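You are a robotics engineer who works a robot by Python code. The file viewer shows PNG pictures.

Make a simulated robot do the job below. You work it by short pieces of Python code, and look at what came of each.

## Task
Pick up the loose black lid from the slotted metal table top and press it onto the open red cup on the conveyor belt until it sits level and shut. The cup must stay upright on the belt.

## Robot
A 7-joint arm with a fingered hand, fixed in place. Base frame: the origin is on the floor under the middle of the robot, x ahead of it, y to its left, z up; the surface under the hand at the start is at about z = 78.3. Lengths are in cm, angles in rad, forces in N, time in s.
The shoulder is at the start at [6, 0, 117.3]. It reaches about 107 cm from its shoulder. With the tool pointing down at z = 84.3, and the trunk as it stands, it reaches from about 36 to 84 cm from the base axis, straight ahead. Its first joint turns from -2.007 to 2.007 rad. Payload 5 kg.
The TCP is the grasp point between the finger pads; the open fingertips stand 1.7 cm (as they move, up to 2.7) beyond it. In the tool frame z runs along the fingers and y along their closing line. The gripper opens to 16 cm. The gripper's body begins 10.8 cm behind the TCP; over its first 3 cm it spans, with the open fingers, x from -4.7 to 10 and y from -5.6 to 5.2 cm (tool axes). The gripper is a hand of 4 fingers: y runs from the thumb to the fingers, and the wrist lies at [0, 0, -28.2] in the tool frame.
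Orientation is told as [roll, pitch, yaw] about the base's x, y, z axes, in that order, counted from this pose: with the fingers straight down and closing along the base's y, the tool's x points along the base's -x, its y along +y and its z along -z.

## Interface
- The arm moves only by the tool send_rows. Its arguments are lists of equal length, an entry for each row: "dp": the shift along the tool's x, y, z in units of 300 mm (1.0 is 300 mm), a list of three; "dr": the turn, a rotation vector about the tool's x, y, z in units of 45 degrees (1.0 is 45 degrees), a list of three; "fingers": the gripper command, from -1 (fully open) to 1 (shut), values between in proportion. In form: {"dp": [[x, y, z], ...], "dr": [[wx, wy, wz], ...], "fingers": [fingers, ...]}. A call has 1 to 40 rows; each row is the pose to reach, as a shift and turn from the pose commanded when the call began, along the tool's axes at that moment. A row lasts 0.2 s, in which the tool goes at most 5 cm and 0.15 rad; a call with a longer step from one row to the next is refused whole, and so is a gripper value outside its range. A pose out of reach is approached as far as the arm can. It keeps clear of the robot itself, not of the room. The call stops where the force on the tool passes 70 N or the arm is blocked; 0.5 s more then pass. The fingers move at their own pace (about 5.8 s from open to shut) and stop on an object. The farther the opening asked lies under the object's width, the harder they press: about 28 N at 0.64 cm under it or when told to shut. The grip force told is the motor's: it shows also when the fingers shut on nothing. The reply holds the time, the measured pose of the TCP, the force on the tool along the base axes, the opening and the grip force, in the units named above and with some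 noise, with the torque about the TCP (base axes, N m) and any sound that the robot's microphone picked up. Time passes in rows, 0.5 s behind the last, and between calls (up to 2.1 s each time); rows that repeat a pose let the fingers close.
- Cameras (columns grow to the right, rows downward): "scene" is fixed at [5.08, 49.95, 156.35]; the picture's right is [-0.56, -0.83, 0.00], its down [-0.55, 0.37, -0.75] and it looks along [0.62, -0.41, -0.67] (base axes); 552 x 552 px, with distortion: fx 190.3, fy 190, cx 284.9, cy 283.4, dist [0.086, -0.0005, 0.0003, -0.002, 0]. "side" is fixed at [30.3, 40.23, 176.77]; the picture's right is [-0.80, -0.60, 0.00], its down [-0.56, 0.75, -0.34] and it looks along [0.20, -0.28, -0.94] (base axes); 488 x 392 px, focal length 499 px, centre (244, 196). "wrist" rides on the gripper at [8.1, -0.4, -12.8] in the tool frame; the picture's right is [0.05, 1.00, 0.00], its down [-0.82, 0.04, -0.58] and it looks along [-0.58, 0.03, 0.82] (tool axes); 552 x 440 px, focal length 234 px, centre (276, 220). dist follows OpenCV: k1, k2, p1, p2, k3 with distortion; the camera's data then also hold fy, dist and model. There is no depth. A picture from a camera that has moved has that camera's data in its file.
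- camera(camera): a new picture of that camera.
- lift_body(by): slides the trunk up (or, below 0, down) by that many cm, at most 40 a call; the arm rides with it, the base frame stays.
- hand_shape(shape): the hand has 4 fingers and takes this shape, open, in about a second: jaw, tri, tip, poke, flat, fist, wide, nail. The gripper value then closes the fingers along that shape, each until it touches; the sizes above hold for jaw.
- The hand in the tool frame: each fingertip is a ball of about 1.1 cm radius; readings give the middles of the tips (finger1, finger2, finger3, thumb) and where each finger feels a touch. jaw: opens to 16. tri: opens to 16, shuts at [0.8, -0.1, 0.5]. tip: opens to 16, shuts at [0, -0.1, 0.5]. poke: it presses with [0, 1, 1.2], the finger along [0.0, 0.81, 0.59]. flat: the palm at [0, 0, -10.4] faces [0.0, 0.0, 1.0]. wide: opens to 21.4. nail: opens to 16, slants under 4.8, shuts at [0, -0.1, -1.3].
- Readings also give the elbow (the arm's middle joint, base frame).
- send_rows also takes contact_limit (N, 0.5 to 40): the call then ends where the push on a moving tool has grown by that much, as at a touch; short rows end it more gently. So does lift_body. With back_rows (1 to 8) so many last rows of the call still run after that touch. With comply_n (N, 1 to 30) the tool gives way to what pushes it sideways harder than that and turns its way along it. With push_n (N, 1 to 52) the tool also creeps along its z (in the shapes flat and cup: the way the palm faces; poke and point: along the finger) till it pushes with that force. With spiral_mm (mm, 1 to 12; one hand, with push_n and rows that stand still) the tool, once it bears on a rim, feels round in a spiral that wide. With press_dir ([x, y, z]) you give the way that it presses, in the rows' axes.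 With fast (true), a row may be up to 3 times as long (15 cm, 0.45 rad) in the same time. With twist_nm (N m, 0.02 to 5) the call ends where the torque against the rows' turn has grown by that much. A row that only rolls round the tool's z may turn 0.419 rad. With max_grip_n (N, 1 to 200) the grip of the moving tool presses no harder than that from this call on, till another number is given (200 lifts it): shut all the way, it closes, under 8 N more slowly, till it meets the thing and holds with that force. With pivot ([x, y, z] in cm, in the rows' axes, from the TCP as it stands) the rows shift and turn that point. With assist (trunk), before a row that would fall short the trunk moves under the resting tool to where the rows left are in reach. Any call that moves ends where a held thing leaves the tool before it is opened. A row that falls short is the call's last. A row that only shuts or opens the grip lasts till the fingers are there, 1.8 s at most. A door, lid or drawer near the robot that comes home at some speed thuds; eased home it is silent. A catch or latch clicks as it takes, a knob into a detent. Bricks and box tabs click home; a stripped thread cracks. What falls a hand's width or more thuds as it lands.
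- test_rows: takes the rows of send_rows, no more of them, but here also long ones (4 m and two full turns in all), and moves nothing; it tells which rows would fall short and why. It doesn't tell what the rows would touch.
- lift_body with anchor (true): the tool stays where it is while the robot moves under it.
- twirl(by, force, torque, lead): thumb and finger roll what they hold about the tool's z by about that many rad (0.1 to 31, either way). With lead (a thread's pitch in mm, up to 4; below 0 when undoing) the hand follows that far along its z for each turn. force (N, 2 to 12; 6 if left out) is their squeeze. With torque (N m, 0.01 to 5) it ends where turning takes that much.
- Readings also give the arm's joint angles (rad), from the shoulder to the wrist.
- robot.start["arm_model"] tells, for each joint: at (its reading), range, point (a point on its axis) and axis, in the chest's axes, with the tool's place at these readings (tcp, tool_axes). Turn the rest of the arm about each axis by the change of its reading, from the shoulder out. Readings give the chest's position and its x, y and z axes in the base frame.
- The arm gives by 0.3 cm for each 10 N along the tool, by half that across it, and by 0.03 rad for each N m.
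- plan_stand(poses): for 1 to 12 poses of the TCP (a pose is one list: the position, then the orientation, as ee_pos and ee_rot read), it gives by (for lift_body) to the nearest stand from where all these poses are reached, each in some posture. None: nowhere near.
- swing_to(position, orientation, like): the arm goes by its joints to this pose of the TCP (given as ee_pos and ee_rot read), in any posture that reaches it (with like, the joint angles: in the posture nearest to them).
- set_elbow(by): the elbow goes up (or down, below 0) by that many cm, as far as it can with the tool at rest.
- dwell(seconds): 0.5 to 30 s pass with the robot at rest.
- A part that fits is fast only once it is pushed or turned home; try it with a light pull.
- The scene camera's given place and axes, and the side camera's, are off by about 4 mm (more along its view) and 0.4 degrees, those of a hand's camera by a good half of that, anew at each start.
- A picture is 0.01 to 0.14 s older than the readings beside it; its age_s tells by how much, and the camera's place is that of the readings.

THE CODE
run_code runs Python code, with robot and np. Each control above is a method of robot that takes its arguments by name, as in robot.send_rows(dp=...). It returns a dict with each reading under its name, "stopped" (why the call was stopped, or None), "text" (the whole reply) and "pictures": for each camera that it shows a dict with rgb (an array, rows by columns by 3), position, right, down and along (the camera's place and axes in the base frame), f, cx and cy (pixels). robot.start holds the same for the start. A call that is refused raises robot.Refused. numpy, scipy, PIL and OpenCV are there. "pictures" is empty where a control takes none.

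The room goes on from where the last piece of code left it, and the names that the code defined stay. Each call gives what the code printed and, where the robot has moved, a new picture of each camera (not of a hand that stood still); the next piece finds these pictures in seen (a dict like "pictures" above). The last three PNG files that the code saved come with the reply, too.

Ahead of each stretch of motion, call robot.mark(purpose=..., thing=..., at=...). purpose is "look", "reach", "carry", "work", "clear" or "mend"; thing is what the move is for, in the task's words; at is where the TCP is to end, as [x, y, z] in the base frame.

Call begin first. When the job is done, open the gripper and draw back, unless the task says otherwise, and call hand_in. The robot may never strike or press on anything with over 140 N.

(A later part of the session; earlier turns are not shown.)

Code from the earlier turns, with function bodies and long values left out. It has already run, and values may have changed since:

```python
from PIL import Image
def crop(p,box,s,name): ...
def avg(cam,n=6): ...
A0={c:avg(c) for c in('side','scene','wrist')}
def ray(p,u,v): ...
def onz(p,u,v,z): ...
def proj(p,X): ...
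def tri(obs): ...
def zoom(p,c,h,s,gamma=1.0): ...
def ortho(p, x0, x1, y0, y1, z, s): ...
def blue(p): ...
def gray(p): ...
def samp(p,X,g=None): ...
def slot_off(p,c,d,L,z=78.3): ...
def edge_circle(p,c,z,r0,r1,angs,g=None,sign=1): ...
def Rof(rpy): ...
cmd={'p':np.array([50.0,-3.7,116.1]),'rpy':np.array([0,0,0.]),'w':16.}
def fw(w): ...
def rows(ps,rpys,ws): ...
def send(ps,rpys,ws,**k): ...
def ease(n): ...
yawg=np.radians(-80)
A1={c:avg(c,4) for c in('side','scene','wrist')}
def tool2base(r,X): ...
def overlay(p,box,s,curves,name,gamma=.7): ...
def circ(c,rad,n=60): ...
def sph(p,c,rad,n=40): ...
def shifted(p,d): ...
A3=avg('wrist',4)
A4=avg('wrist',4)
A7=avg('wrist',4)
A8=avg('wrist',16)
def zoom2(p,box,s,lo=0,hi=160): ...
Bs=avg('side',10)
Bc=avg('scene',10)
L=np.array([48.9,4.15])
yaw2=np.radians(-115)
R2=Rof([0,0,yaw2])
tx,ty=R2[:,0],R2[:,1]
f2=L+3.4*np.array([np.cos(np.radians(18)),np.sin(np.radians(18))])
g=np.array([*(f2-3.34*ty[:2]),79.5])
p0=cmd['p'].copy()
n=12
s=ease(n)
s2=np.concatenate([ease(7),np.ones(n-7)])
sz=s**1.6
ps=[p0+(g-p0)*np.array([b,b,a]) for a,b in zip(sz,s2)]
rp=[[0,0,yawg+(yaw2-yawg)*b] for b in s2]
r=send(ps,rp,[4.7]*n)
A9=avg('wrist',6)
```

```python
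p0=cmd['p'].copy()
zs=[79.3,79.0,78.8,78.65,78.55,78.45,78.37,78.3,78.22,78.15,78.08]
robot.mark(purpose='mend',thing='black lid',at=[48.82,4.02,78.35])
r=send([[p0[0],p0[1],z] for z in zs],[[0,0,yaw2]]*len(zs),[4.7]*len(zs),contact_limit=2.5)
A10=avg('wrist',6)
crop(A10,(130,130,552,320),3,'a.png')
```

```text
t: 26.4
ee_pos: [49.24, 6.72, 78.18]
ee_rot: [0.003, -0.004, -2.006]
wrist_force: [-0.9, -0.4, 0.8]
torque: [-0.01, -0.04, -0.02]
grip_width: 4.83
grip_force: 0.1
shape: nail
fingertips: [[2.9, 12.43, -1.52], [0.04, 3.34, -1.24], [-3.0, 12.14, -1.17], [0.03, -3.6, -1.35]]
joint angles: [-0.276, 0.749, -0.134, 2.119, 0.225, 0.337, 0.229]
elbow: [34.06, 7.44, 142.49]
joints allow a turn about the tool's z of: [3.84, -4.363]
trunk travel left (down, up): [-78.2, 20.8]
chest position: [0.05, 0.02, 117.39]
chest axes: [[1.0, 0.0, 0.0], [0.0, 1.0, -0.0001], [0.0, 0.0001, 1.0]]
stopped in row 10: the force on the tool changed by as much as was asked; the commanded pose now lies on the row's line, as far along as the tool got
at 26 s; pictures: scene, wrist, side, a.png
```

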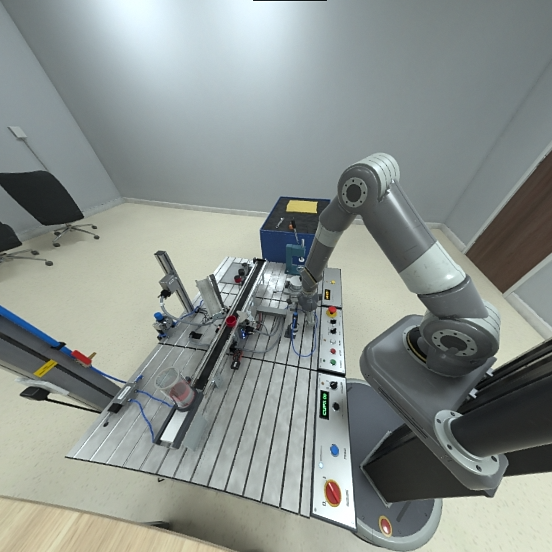

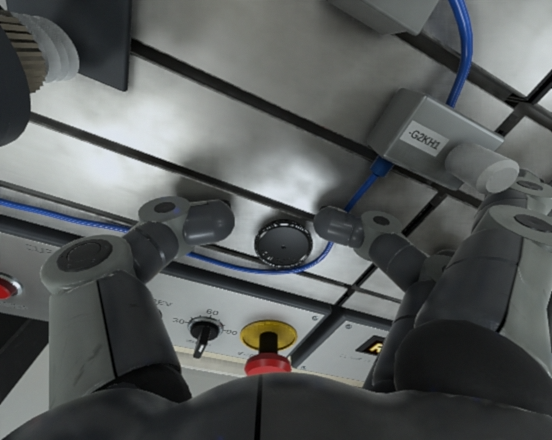

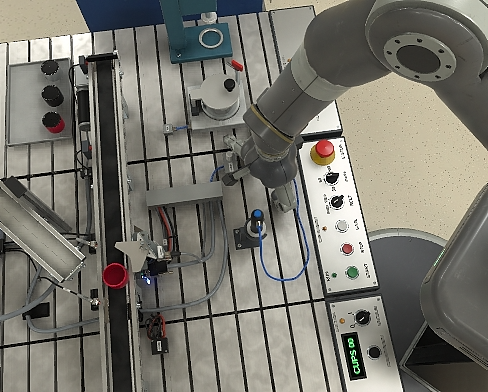

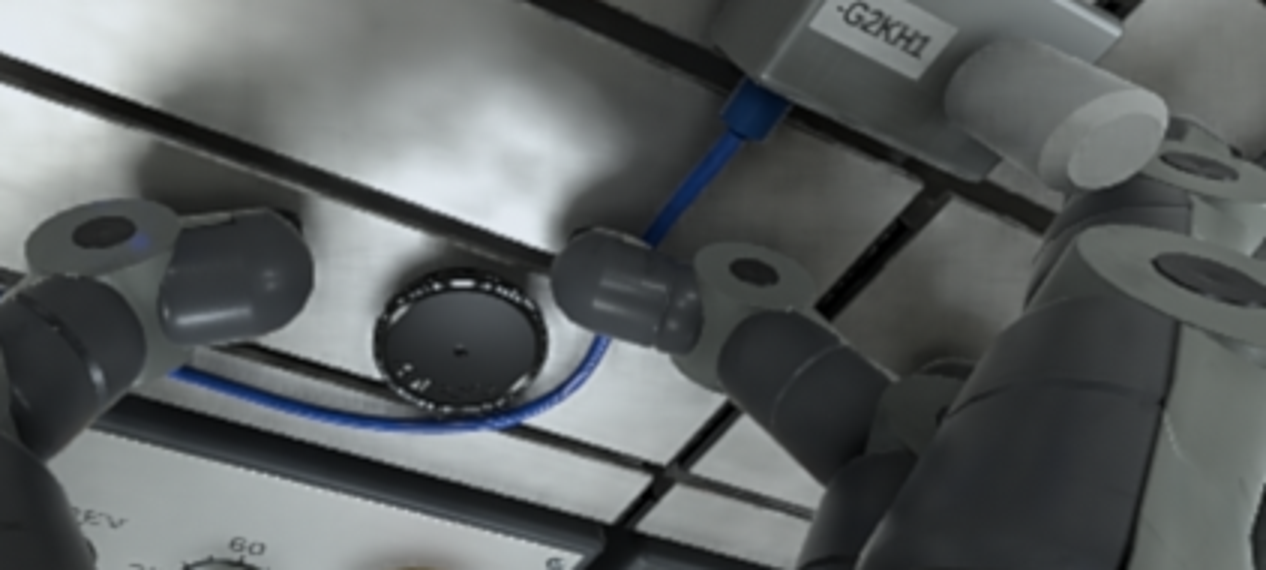

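```python
cmd['p'][2]=78.2; p0=cmd['p'].copy(); s=ease(9)
ps=[p0+tx*(-2.43*a)+ty*0.80*(1-(1-a)**1.7)+[0,0,0.05] for a in s]
robot.mark(purpose='reach',thing='black lid',at=ps[-1].round(2).tolist())
r=send(ps,[[0,0,yaw2]]*len(ps),[4.7]*len(ps),contact_limit=6)
A11=avg('wrist',6)
_=overlay(A11,(186,140,366,290),7,[],'a.png')
```

```text
t: 28.5
ee_pos: [48.93, 4.08, 78.24]
ee_rot: [0.002, -0.004, -2.003]
wrist_force: [-0.1, 1.0, 1.3]
torque: [0.01, 0.0, -0.01]
grip_width: 4.8
grip_force: 0.0
shape: nail
fingertips: [[2.9, 12.43, -1.52], [0.04, 3.34, -1.24], [-3.0, 12.14, -1.17], [0.03, -3.6, -1.35]]
joint angles: [-0.209, 0.74, -0.126, 2.138, 0.215, 0.323, 0.185]
elbow: [34.04, 5.42, 143.28]
joints allow a turn about the tool's z of: [3.84, -4.363]
trunk travel left (down, up): [-78.2, 20.8]
chest position: [0.06, 0.02, 117.39]
chest axes: [[1.0, 0.0, -0.0001], [0.0, 1.0, 0.0], [0.0001, 0.0, 1.0]]
at 28 s; pictures: scene, wrist, side, a.png
```

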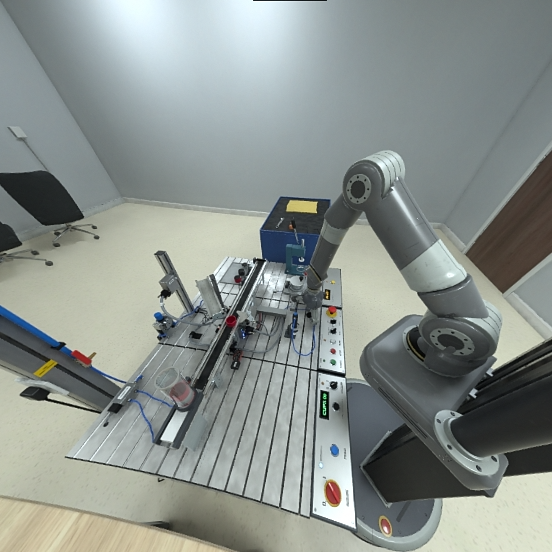

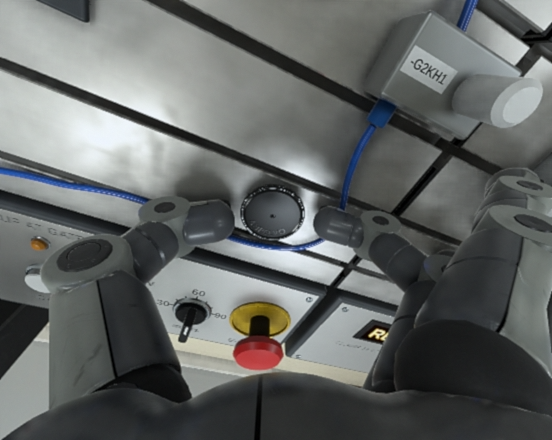

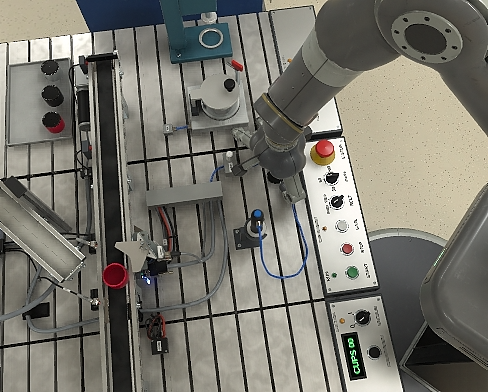

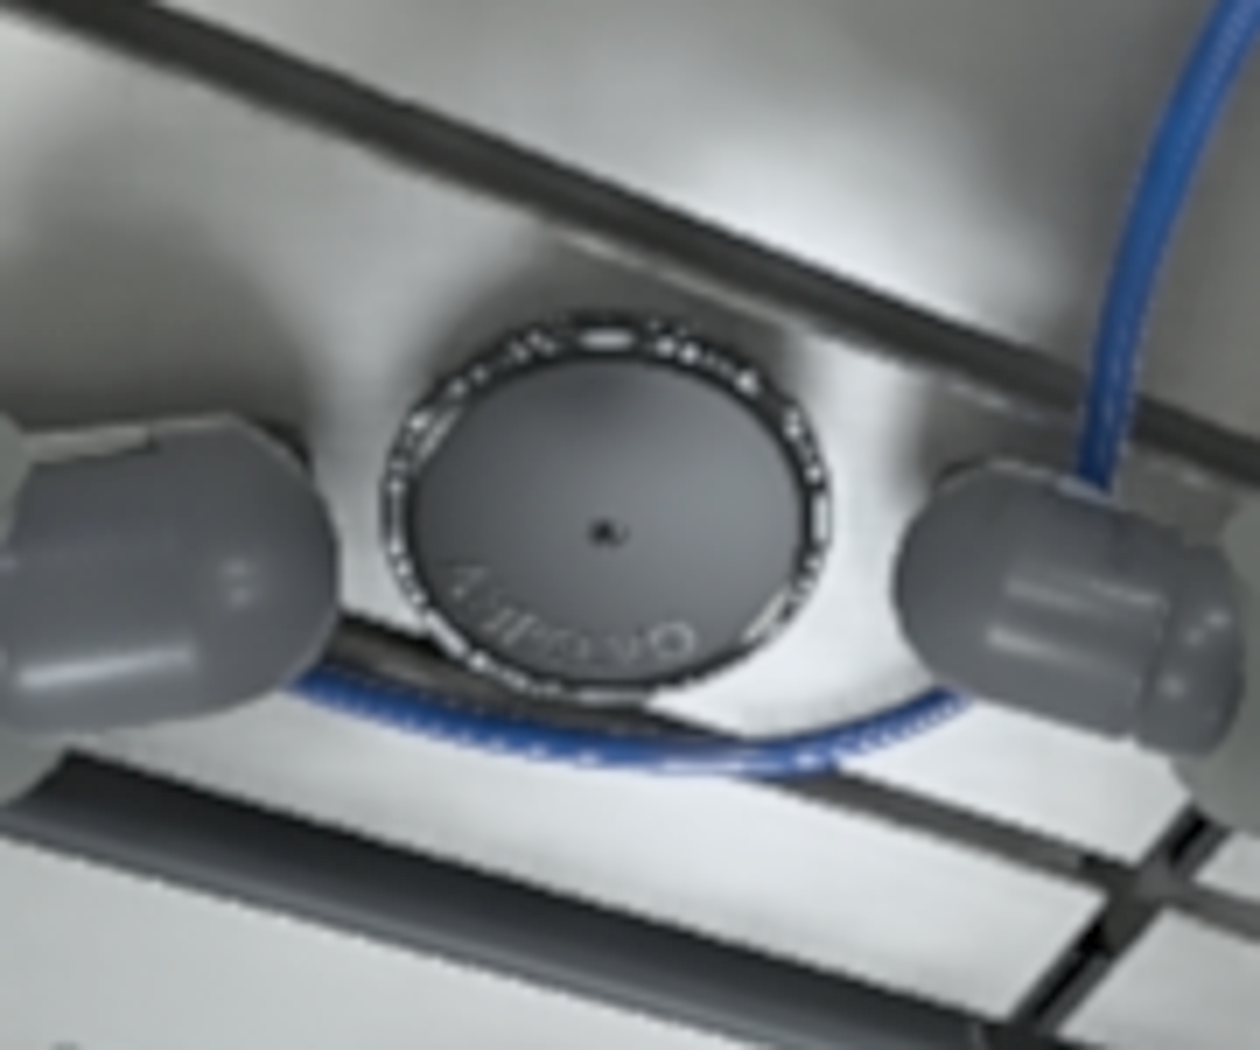

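```python
p0=cmd['p'].copy()
robot.mark(purpose='reach',thing='black lid',at=p0.round(2).tolist())
ws=[4.7,4.7,4.7,0,0,0]
r=send([p0]*len(ws),[[0,0,yaw2]]*len(ws),ws,max_grip_n=5,push_n=3)
A12=avg('wrist',6)
_=overlay(A12,(186,140,366,290),7,[],'a.png')
```

```text
t: 30.8
ee_pos: [49.12, 4.03, 78.39]
ee_rot: [0.019, 0.001, -2.006]
wrist_force: [1.8, -0.1, 8.6]
mean force: [0.45, -0.47, 3.9]
torque: [-0.2, -0.51, -0.03]
grip_width: 3.45
grip_force: 5.4
shape: nail
fingertips: [[2.96, 11.28, -0.58], [-0.06, 2.68, -1.28], [-2.97, 11.46, -0.57], [0.03, -2.83, -1.42]]
touch: [[3.0, 11.3, 0.33], [0.0, 1.95, -0.68], [-2.99, 11.37, 0.21], [-0.02, -1.99, -0.82]]
joint angles: [-0.215, 0.737, -0.127, 2.143, 0.22, 0.304, 0.192]
elbow: [34.12, 5.92, 143.48]
joints allow a turn about the tool's z of: [3.84, -4.363]
trunk travel left (down, up): [-78.2, 20.8]
chest position: [0.02, 0.01, 117.4]
chest axes: [[1.0, -0.0001, 0.0003], [0.0001, 1.0, 0.0], [-0.0003, 0.0, 1.0]]
at 31 s; pictures: scene, wrist, side, a.png
```

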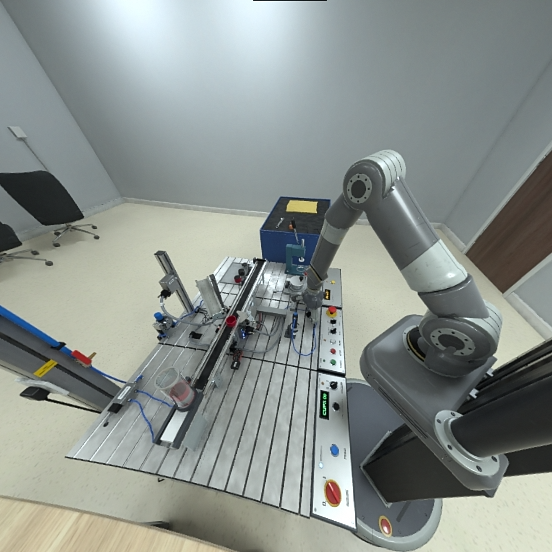

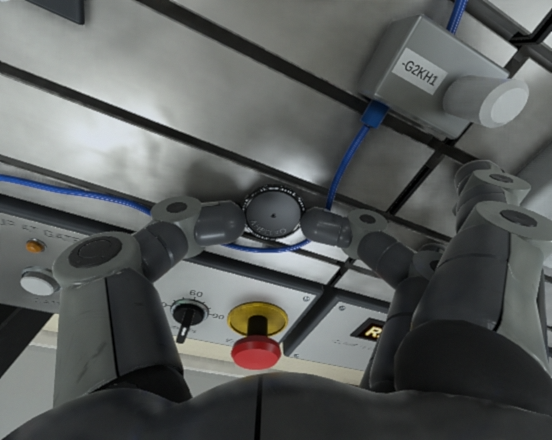

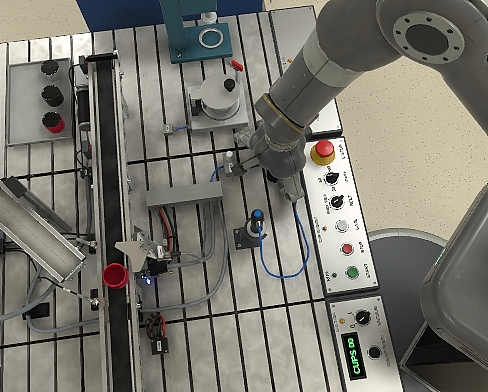

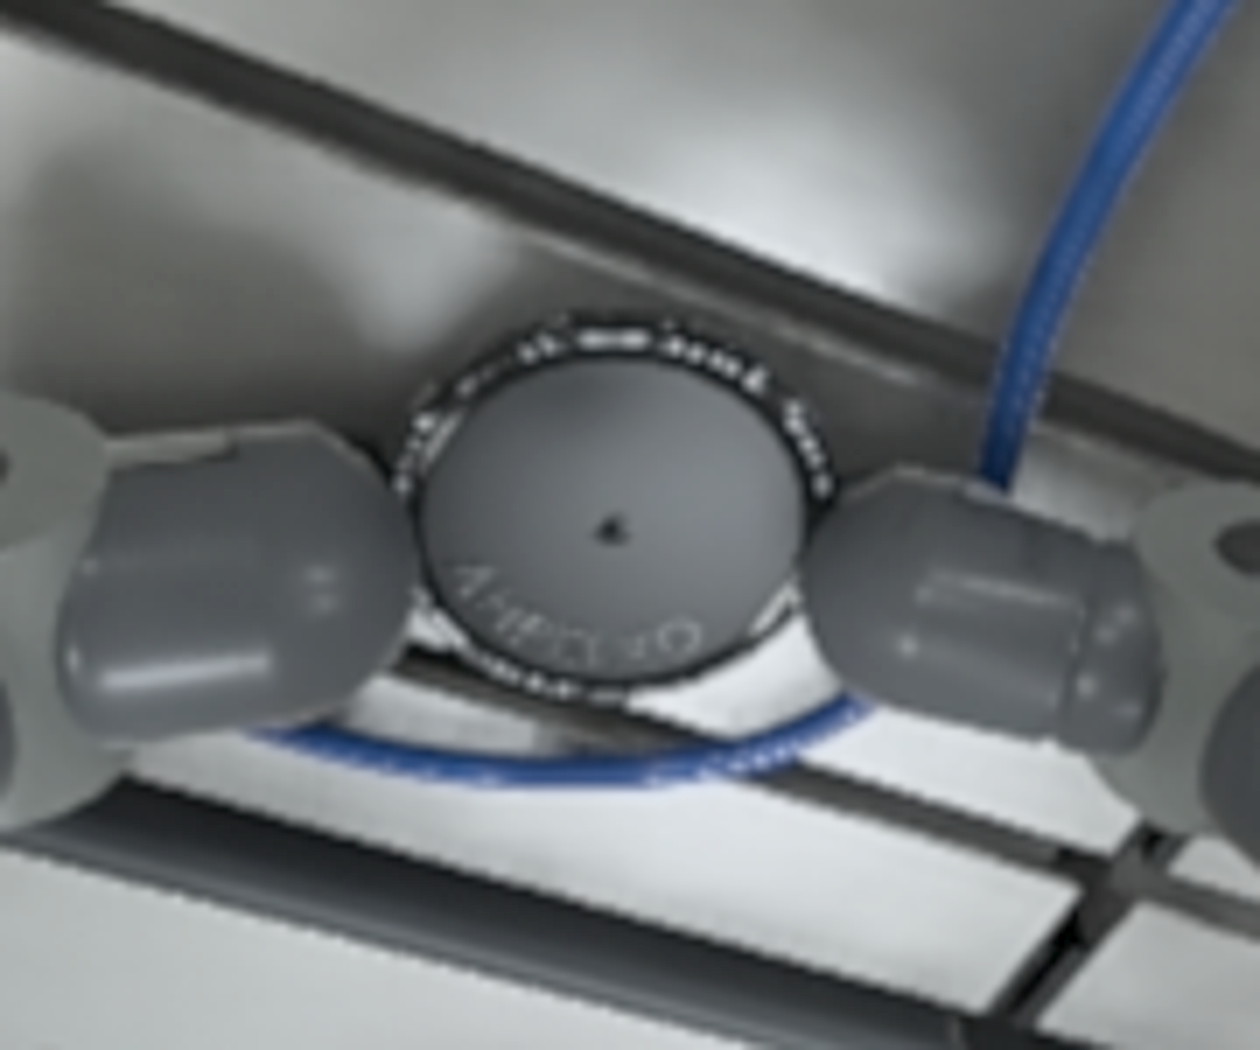

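```python
cmd['p'][2]=78.14; p0=cmd['p'].copy()
robot.mark(purpose='carry',thing='black lid',at=[57.8,40.5,93.0])
zs=[0.06,0.12,0.18,0.24,0.30,0.36,0.43,0.52,0.65,0.85,1.1,1.3]
r=send([p0+[0,0,z] for z in zs],[[0,0,yaw2]]*len(zs),[0]*len(zs))
A13=avg('wrist',6)
_=overlay(A13,(186,140,366,290),7,[],'a.png')
```

```text
t: 33.5
ee_pos: [49.03, 4.08, 79.4]
ee_rot: [0.0, -0.002, -2.006]
wrist_force: [-1.1, 1.2, 0.4]
torque: [-0.01, -0.01, 0.01]
grip_width: 3.1
grip_force: 5.3
shape: nail
fingertips: [[2.98, 10.13, 0.1], [-0.02, 2.51, -1.23], [-3.01, 10.79, -0.07], [0.0, -2.79, -1.33]]
touch: [[2.97, 10.12, 1.09], [-0.03, 1.83, -0.43], -, [0.05, -2.08, -0.38]]
joint angles: [-0.216, 0.712, -0.133, 2.143, 0.204, 0.349, 0.183]
elbow: [34.04, 5.13, 143.7]
joints allow a turn about the tool's z of: [3.84, -4.363]
trunk travel left (down, up): [-78.2, 20.8]
chest position: [0.04, 0.02, 117.39]
chest axes: [[1.0, 0.0, 0.0001], [0.0, 1.0, -0.0001], [-0.0001, 0.0001, 1.0]]
at 34 s; pictures: scene, wrist, side, a.png
```

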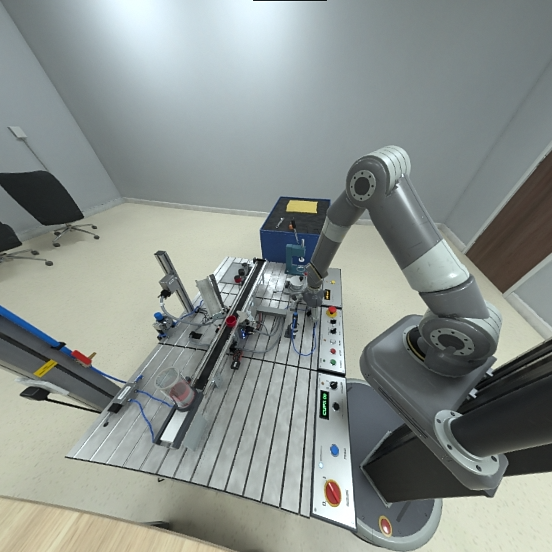

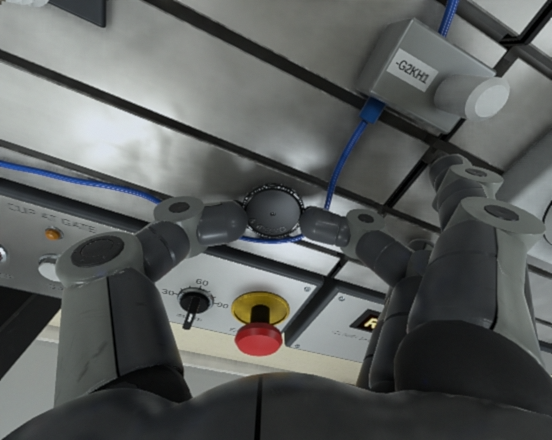

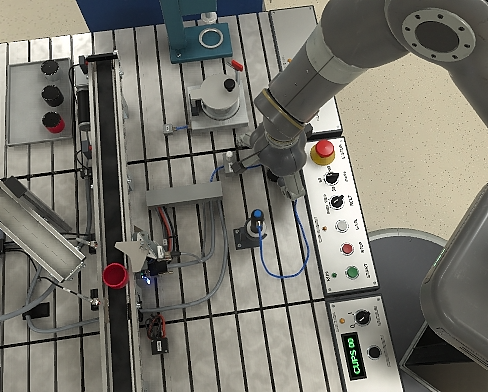

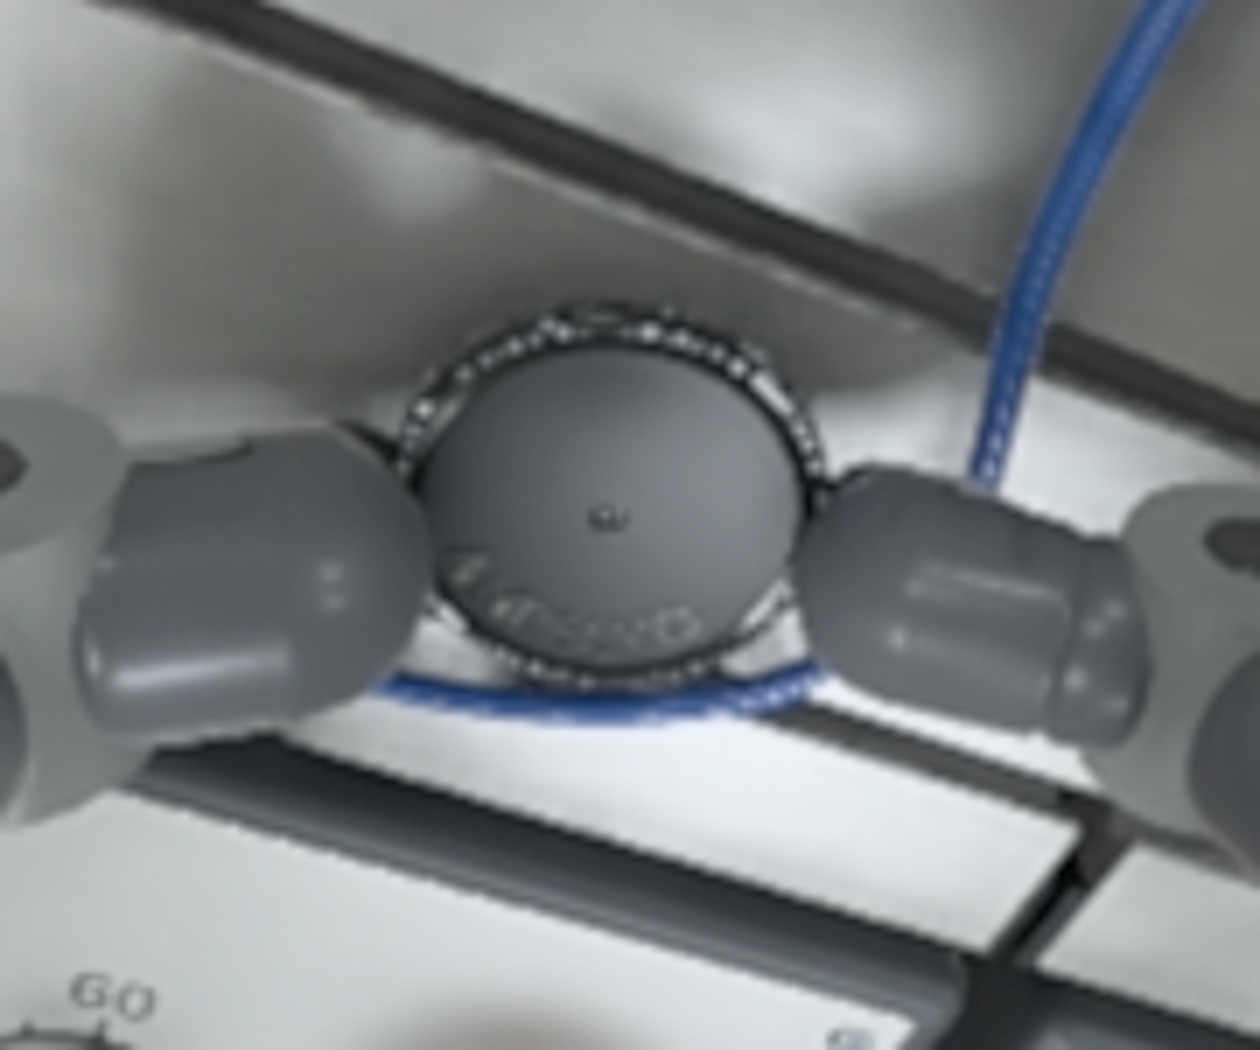

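```python
p0=cmd['p'].copy()
zs=[0.05,0.12,0.2,0.3,0.4,0.5]
r=send([p0+[0,0,z] for z in zs],[[0,0,yaw2]]*len(zs),[2.2]*len(zs))
A14=avg('wrist',6)
_=overlay(A14,(186,140,366,290),7,[],'a.png')
```

```text
t: 35.1
ee_pos: [48.93, 3.91, 79.97]
ee_rot: [-0.001, -0.002, -2.005]
wrist_force: [-0.1, -0.5, 1.0]
torque: [0.01, -0.01, -0.01]
grip_width: 3.1
grip_force: 5.3
shape: nail
fingertips: [[2.96, 10.2, 0.19], [-0.02, 2.51, -1.23], [-3.01, 10.79, -0.07], [0.0, -2.79, -1.33]]
touch: [-, [0.03, 1.96, -0.54], -, [0.03, -2.09, -0.34]]
joint angles: [-0.22, 0.7, -0.138, 2.147, 0.197, 0.363, 0.18]
elbow: [33.36, 5.4, 144.45]
joints allow a turn about the tool's z of: [3.84, -4.189]
trunk travel left (down, up): [-78.2, 20.8]
chest position: [0.06, 0.02, 117.39]
chest axes: [[1.0, 0.0, 0.0], [0.0, 1.0, -0.0001], [0.0, 0.0001, 1.0]]
at 35 s; pictures: scene, wrist, side, a.png
```

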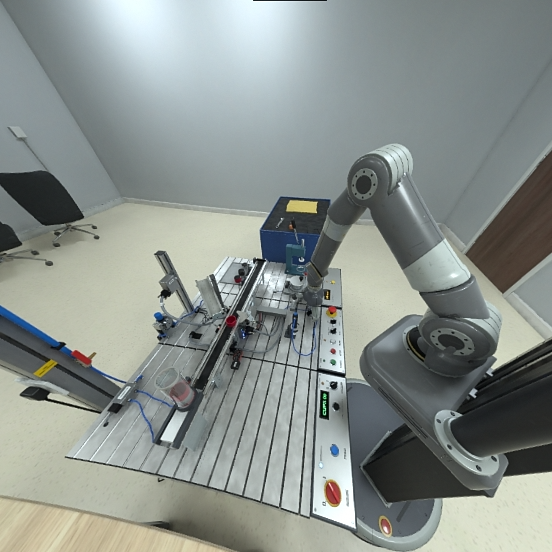

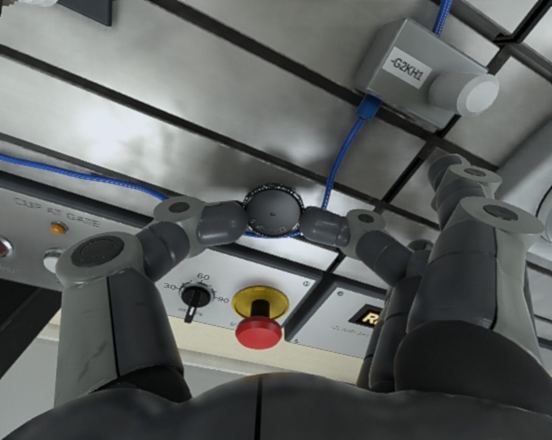

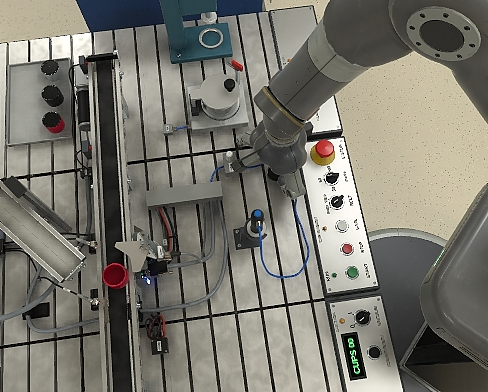

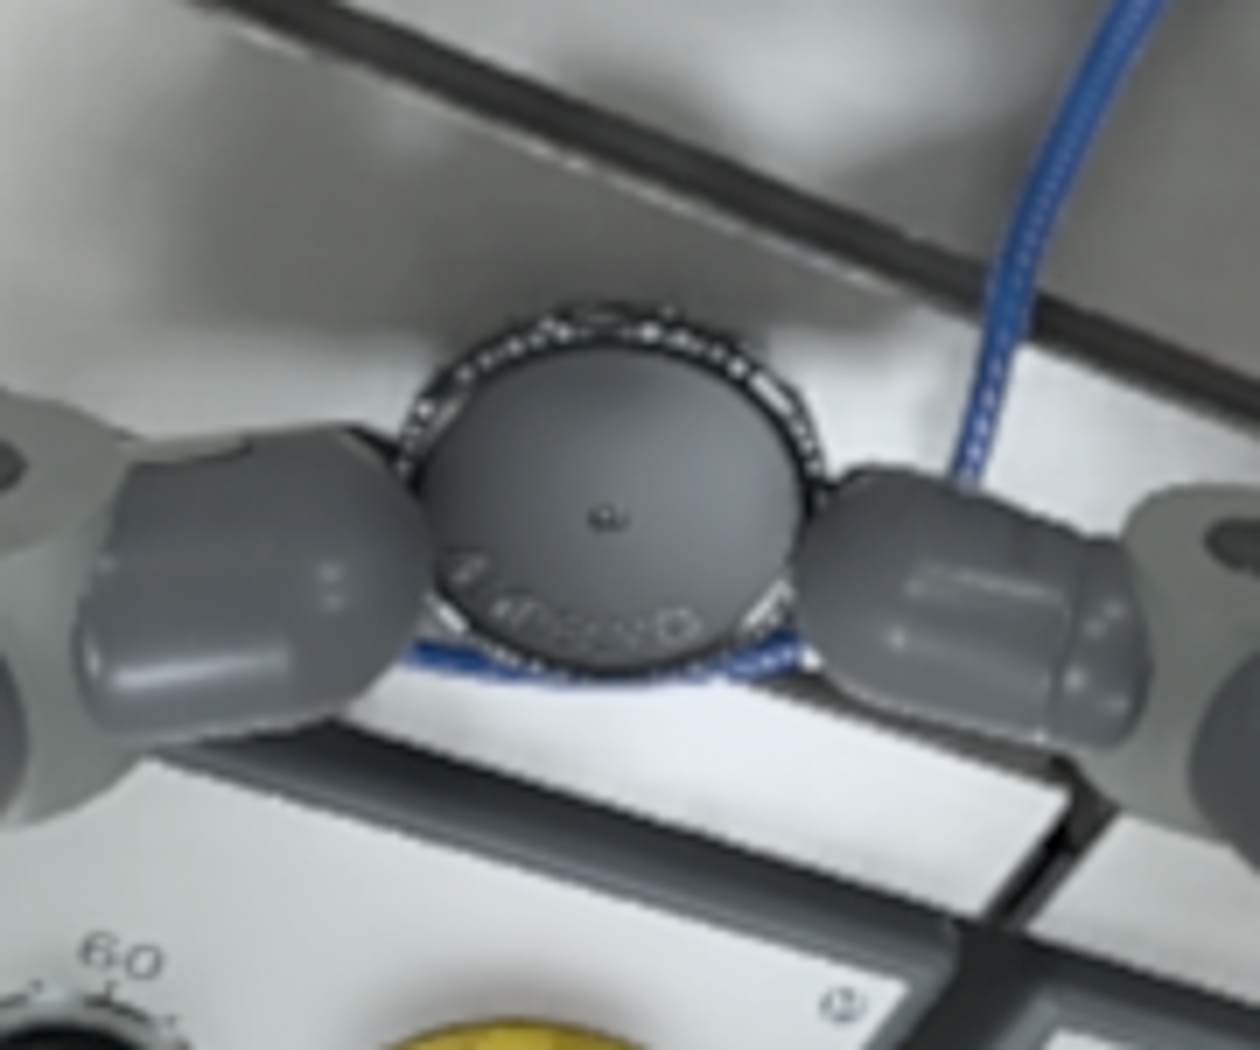

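```python
Bs=avg('side',12); Bc=avg('scene',12)
Image.fromarray(zoom2(Bs,(60,215,185,325),10,0,255)).save('a.png')
Image.fromarray(zoom2(Bc,(205,297,260,347),20,0,255)).save('b.png')
Image.fromarray(zoom2(A0['wrist'],(452,125,552,235),10,0,255)).save('c.png')
```

```text
at 35 s; pictures: a.png, b.png, c.png
```

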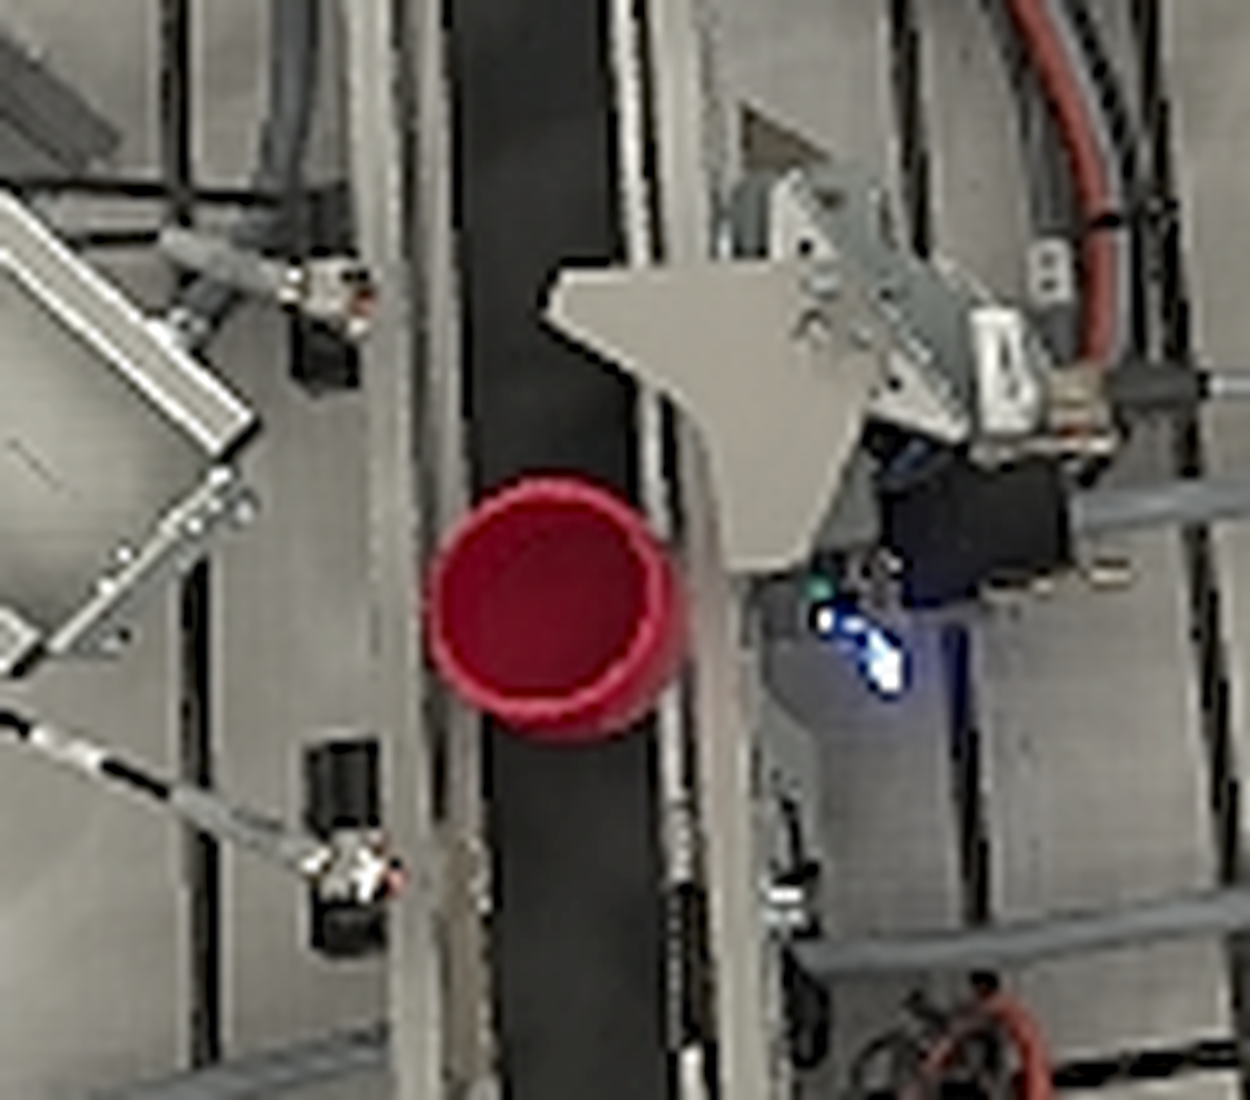

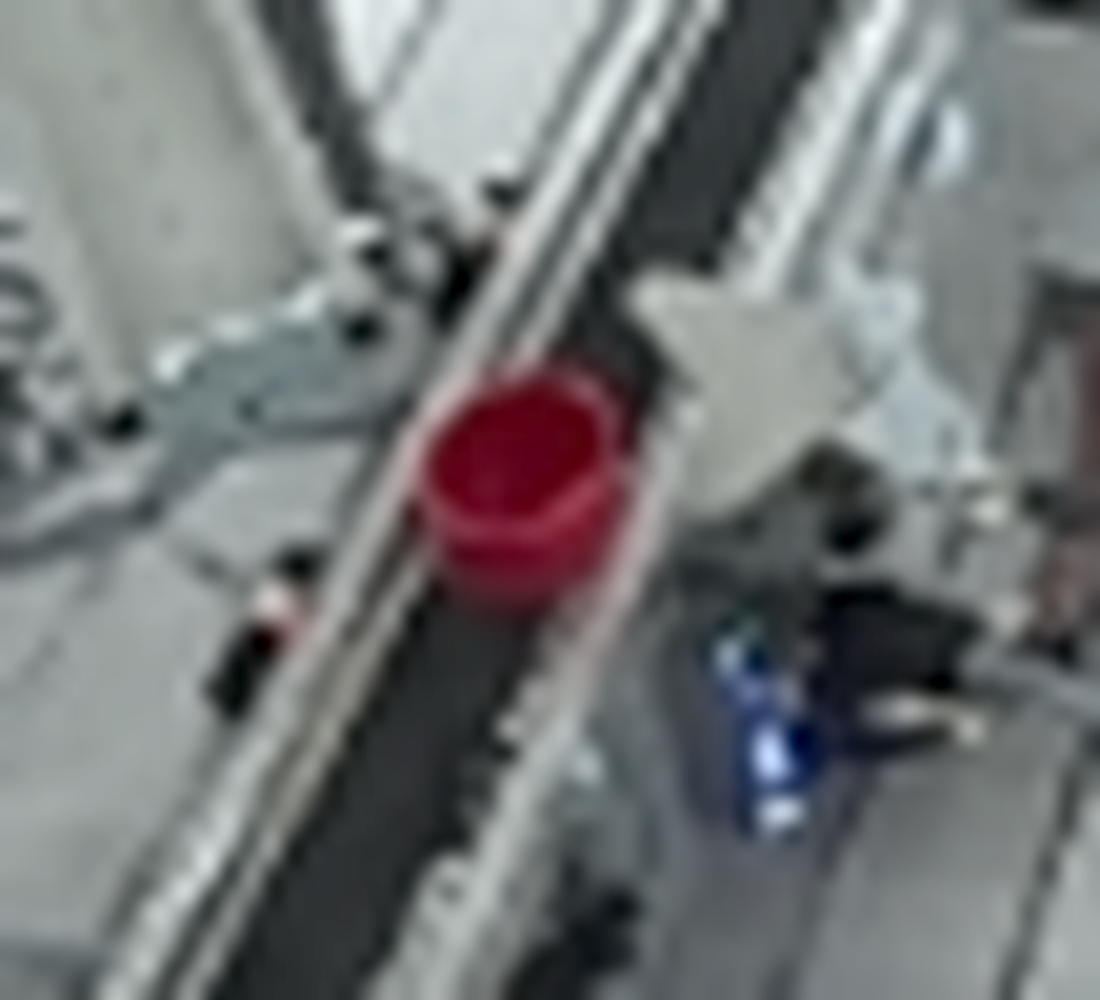

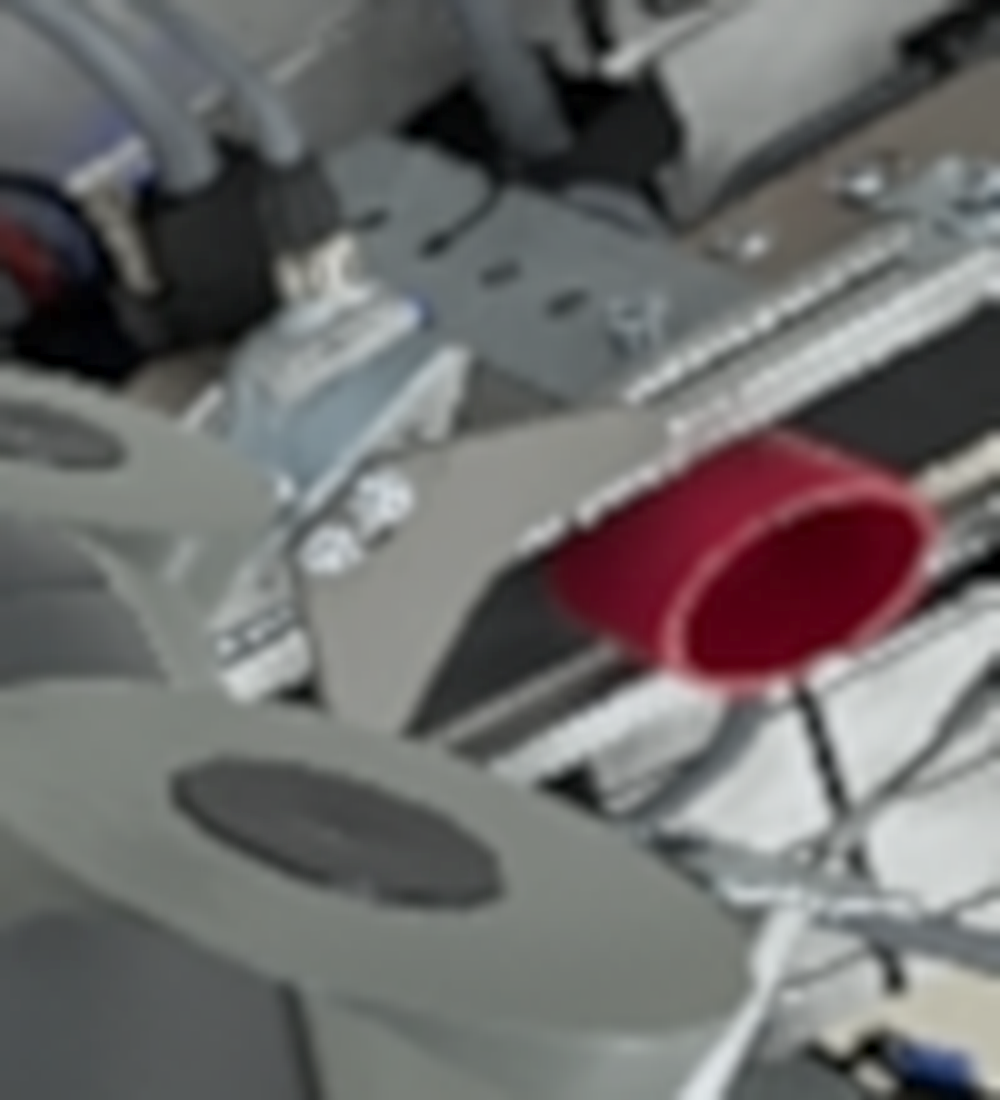

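```python
sS=lambda x,y:(Bs,60+x/10,215+y/10); sC=lambda x,y:(Bc,205+x/20,297+y/20); sW=lambda x,y:(A0['wrist'],452+x/10,125+y/10)
np.set_printoptions(precision=2,suppress=True)
print('rim SW',tri([sS(548,598),sW(800,585)]),' SC',tri([sS(548,598),sC(522,455)]))
print('screw1',tri([sS(815,322),sW(385,497)]),'screw2',tri([sS(815,275),sW(332,550)]))
print('stop corner',tri([sS(805,565),sW(605,410)]),tri([sS(805,565),sC(725,520)]))
print('stop tip',tri([sS(548,310),sC(625,298)]))
print('brk corner',tri([sS(965,438),sW(465,352)]))
print('plug',tri([sS(1078,395),sW(315,275)]))
print('sensor',tri([sS(385,880),sC(298,615)]))
print('chute',tri([sS(245,425),sC(375,235)]),tri([sS(15,655),sC(115,410)]))
# cup height from the wrist picture
c=tri([sS(548,598),sW(800,585)])[0]
_=overlay(A0['wrist'],(492,150,552,210),16,[(circ(c,2.02),(0,255,0)),(circ(c-[0,0,2.5],2.02),(255,255,0)),(circ(c-[0,0,3.2],2.02),(0,255,255))],'a.png')
_=overlay(Bs,(90,250,140,300),16,[(circ(c,2.02),(0,255,0)),(circ(c-[0,0,2.5],2.02),(255,255,0)),(circ(c-[0,0,3.2],2.02),(0,255,255))],'b.png')
```

```text
rim SW (array([57.55, 40.1 , 93.08]), [0.03, 0.03])  SC (array([57.86, 40.6 , 92.68]), [0.53, 0.53])
screw1 (array([57.23, 33.69, 91.64]), [0.31, 0.31]) screw2 (array([57.92, 33.05, 91.89]), [0.1, 0.1])
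stop corner (array([55.23, 36.99, 91.05]), [0.16, 0.16]) (array([55.19, 37.55, 91.16]), [0.57, 0.57])
stop tip (array([61.76, 36.88, 91.29]), [0.64, 0.64])
brk corner (array([54.29, 33.65, 91.41]), [0.11, 0.11])
plug (array([53.59, 31.75, 89.97]), [0.11, 0.11])
sensor (array([56.97, 45.7 , 92.29]), [0.44, 0.44])
chute (array([63.1 , 41.37, 94.96]), [0.44, 0.44]) (array([65.07, 46.87, 91.11]), [0.58, 0.58])
at 35 s; pictures: a.png, b.png
```

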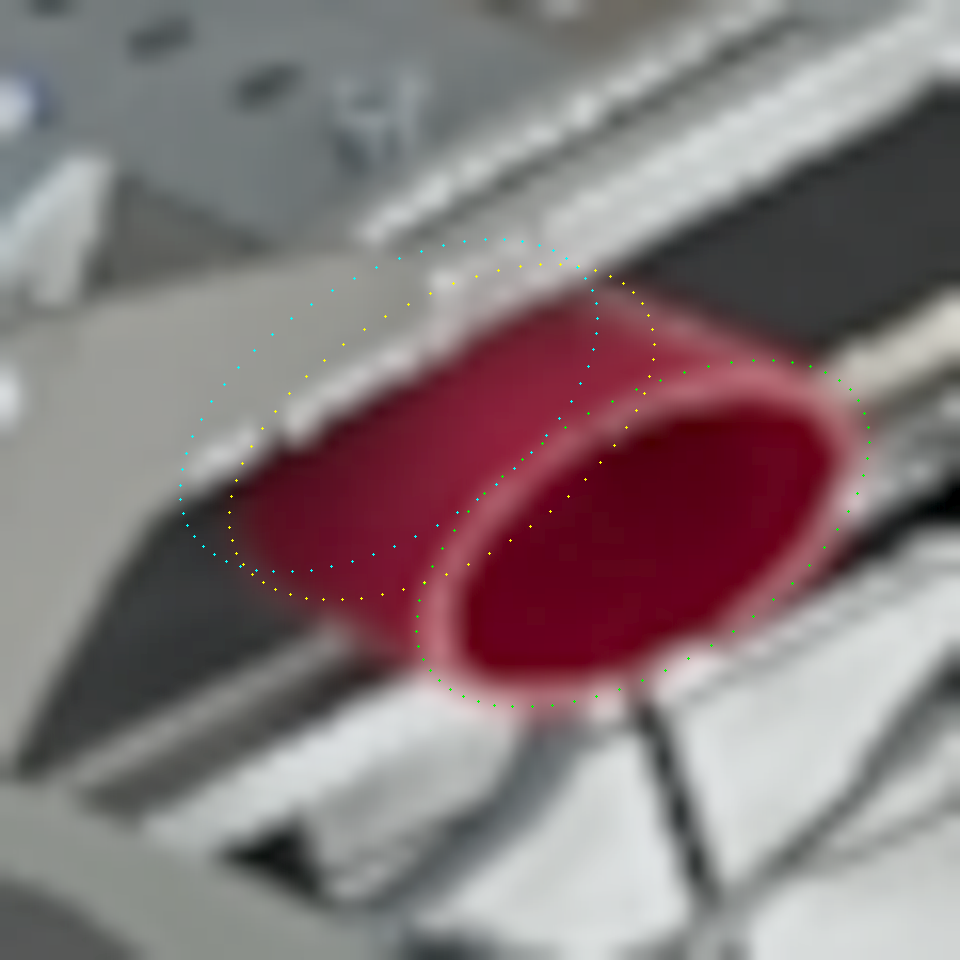

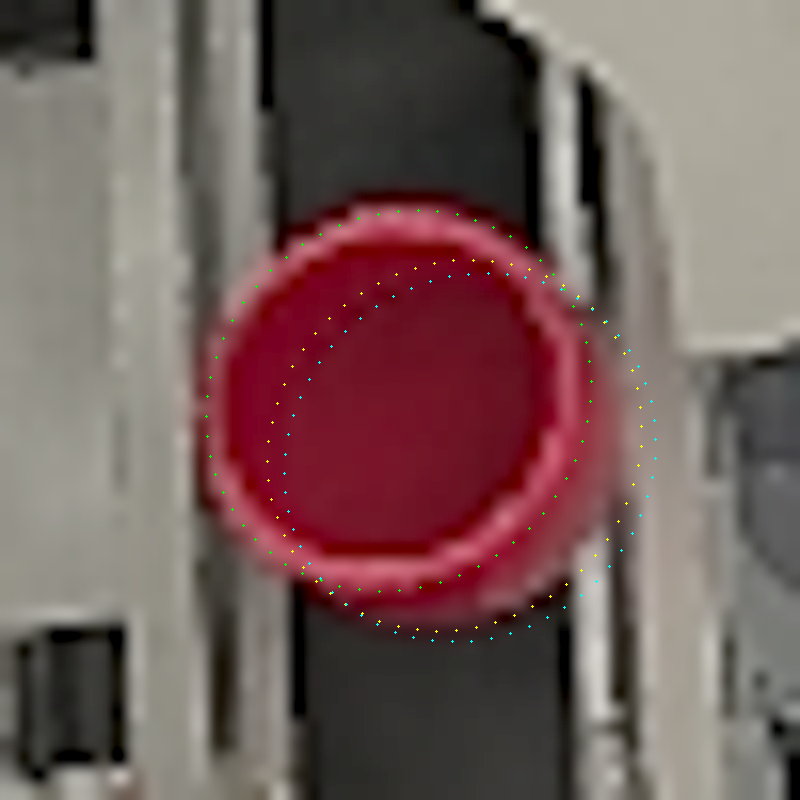

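```python
p0=cmd['p'].copy(); n=26; s=ease(n)
Pb=np.array([p0,p0+[0,0,23],[55,24,103.5],[57.4,38.0,99.0]])
bez=lambda t:(1-t)**3*Pb[0]+3*(1-t)**2*t*Pb[1]+3*(1-t)*t*t*Pb[2]+t**3*Pb[3]
ps=[bez(t) for t in s]
u=np.clip((np.arange(1,n+1)-4)/20,0,1); u=0.5*u+0.5*u*u*(3-2*u)
rp=[[0,0,yaw2*(1-a)] for a in u]
pts=np.array([[3,10.2,1.3],[-3,10.8,1.0],[0,-9,-4.5],[0,-5.5,-1.3],[0,0,.3],[10,0,-10.8]])
for p,q in zip(ps,rp):
    X=p+pts@Rof(q).T
    dpen=min(np.hypot(np.hypot(*(x[:2]-[44.8,17.5])),max(0,x[2]-94)) for x in X)
    print(p,round(q[2],2),'pen',round(dpen,1),X[0],X[1])
print(robot.test_rows(**rows(ps,rp,[2.2]*n))['text'])
```

```text
[48.8   4.07 80.24] -2.01 pen 9.3 [59.32  2.48 78.94] [57.33 -3.21 79.24]
[48.81  4.09 81.08] -2.01 pen 9.3 [59.32  2.5  79.78] [57.33 -3.19 80.08]
[48.83  4.15 82.39] -2.01 pen 9.3 [59.34  2.56 81.09] [57.35 -3.13 81.39]
[48.88  4.31 84.07] -2.01 pen 9.3 [59.39  2.72 82.77] [57.4  -2.98 83.07]
[48.97  4.61 86.  ] -1.95 pen 9.1 [59.56  3.62 84.7 ] [57.89 -2.17 85.  ]
[49.12  5.1  88.08] -1.88 pen 9.3 [59.75  4.87 86.78] [58.5  -1.03 87.08]
[49.34  5.83 90.21] -1.8 pen 9.9 [59.95  6.48 88.91] [59.2   0.5  89.21]
[49.64  6.82 92.29] -1.7 pen 10.0 [60.14  8.46 90.99] [59.95  2.43 91.29]
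[50.01  8.1  94.24] -1.6 pen 9.4 [60.3  10.8  92.94] [60.72  4.79 93.24]
[50.47  9.65 96.  ] -1.49 pen 8.9 [60.39 13.47 94.7 ] [61.48  7.54 95.  ]
[50.99 11.48 97.53] -1.37 pen 8.6 [60.41 16.42 96.23] [62.17 10.66 96.53]
[51.58 13.53 98.8 ] -1.25 pen 8.5 [60.33 19.58 97.5 ] [62.77 14.07 97.8 ]
[52.2  15.79 99.78] -1.13 pen 8.5 [60.14 22.86 98.48] [63.25 17.69 98.78]
[ 52.85  18.18 100.5 ] -1.0 pen 8.8 [59.84 26.19 99.2 ] [63.57 21.45 99.5 ]
[ 53.5   20.65 100.95] -0.88 pen 9.4 [59.44 29.47 99.65] [63.73 25.23 99.95]
[ 54.14  23.13 101.18] -0.75 pen 10.3 [58.95 32.62 99.88] [ 63.73  28.95 100.18]
[ 54.75  25.57 101.2 ] -0.63 pen 11.4 [58.37 35.57 99.9 ] [ 63.56  32.5  100.2 ]
[ 55.31  27.91 101.07] -0.52 pen 12.7 [57.75 38.26 99.77] [ 63.26  35.81 100.07]
[ 55.81  30.09 100.83] -0.41 pen 14.2 [57.1  40.64 99.53] [62.85 38.81 99.83]
[ 56.24  32.06 100.5 ] -0.31 pen 15.3 [56.45 42.69 99.2 ] [62.35 41.46 99.5 ]
[ 56.61  33.79 100.15] -0.21 pen 16.4 [55.81 44.4  98.85] [61.81 43.72 99.15]
[56.9  35.26 99.79] -0.13 pen 17.4 [55.23 45.76 98.49] [61.26 45.58 98.79]
[57.12 36.43 99.48] -0.06 pen 18.4 [54.71 46.78 98.18] [60.73 47.04 98.48]
[57.28 37.29 99.22] -0.0 pen 19.1 [54.28 47.49 97.92] [60.28 48.09 98.22]
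[57.37 37.82 99.06] -0.0 pen 19.4 [54.37 48.02 97.76] [60.37 48.62 98.06]
[57.4 38.  99. ] -0.0 pen 19.5 [54.4 48.2 97.7] [60.4 48.8 98. ]
every row is in reach
fingertips at the last pose, as now bent (base frame): [[54.6, 48.1, 98.8], [57.6, 40.5, 100.2], [60.6, 48.8, 99.1], [57.6, 35.2, 100.4]]
at 35 s; pictures: scene, wrist, side
```

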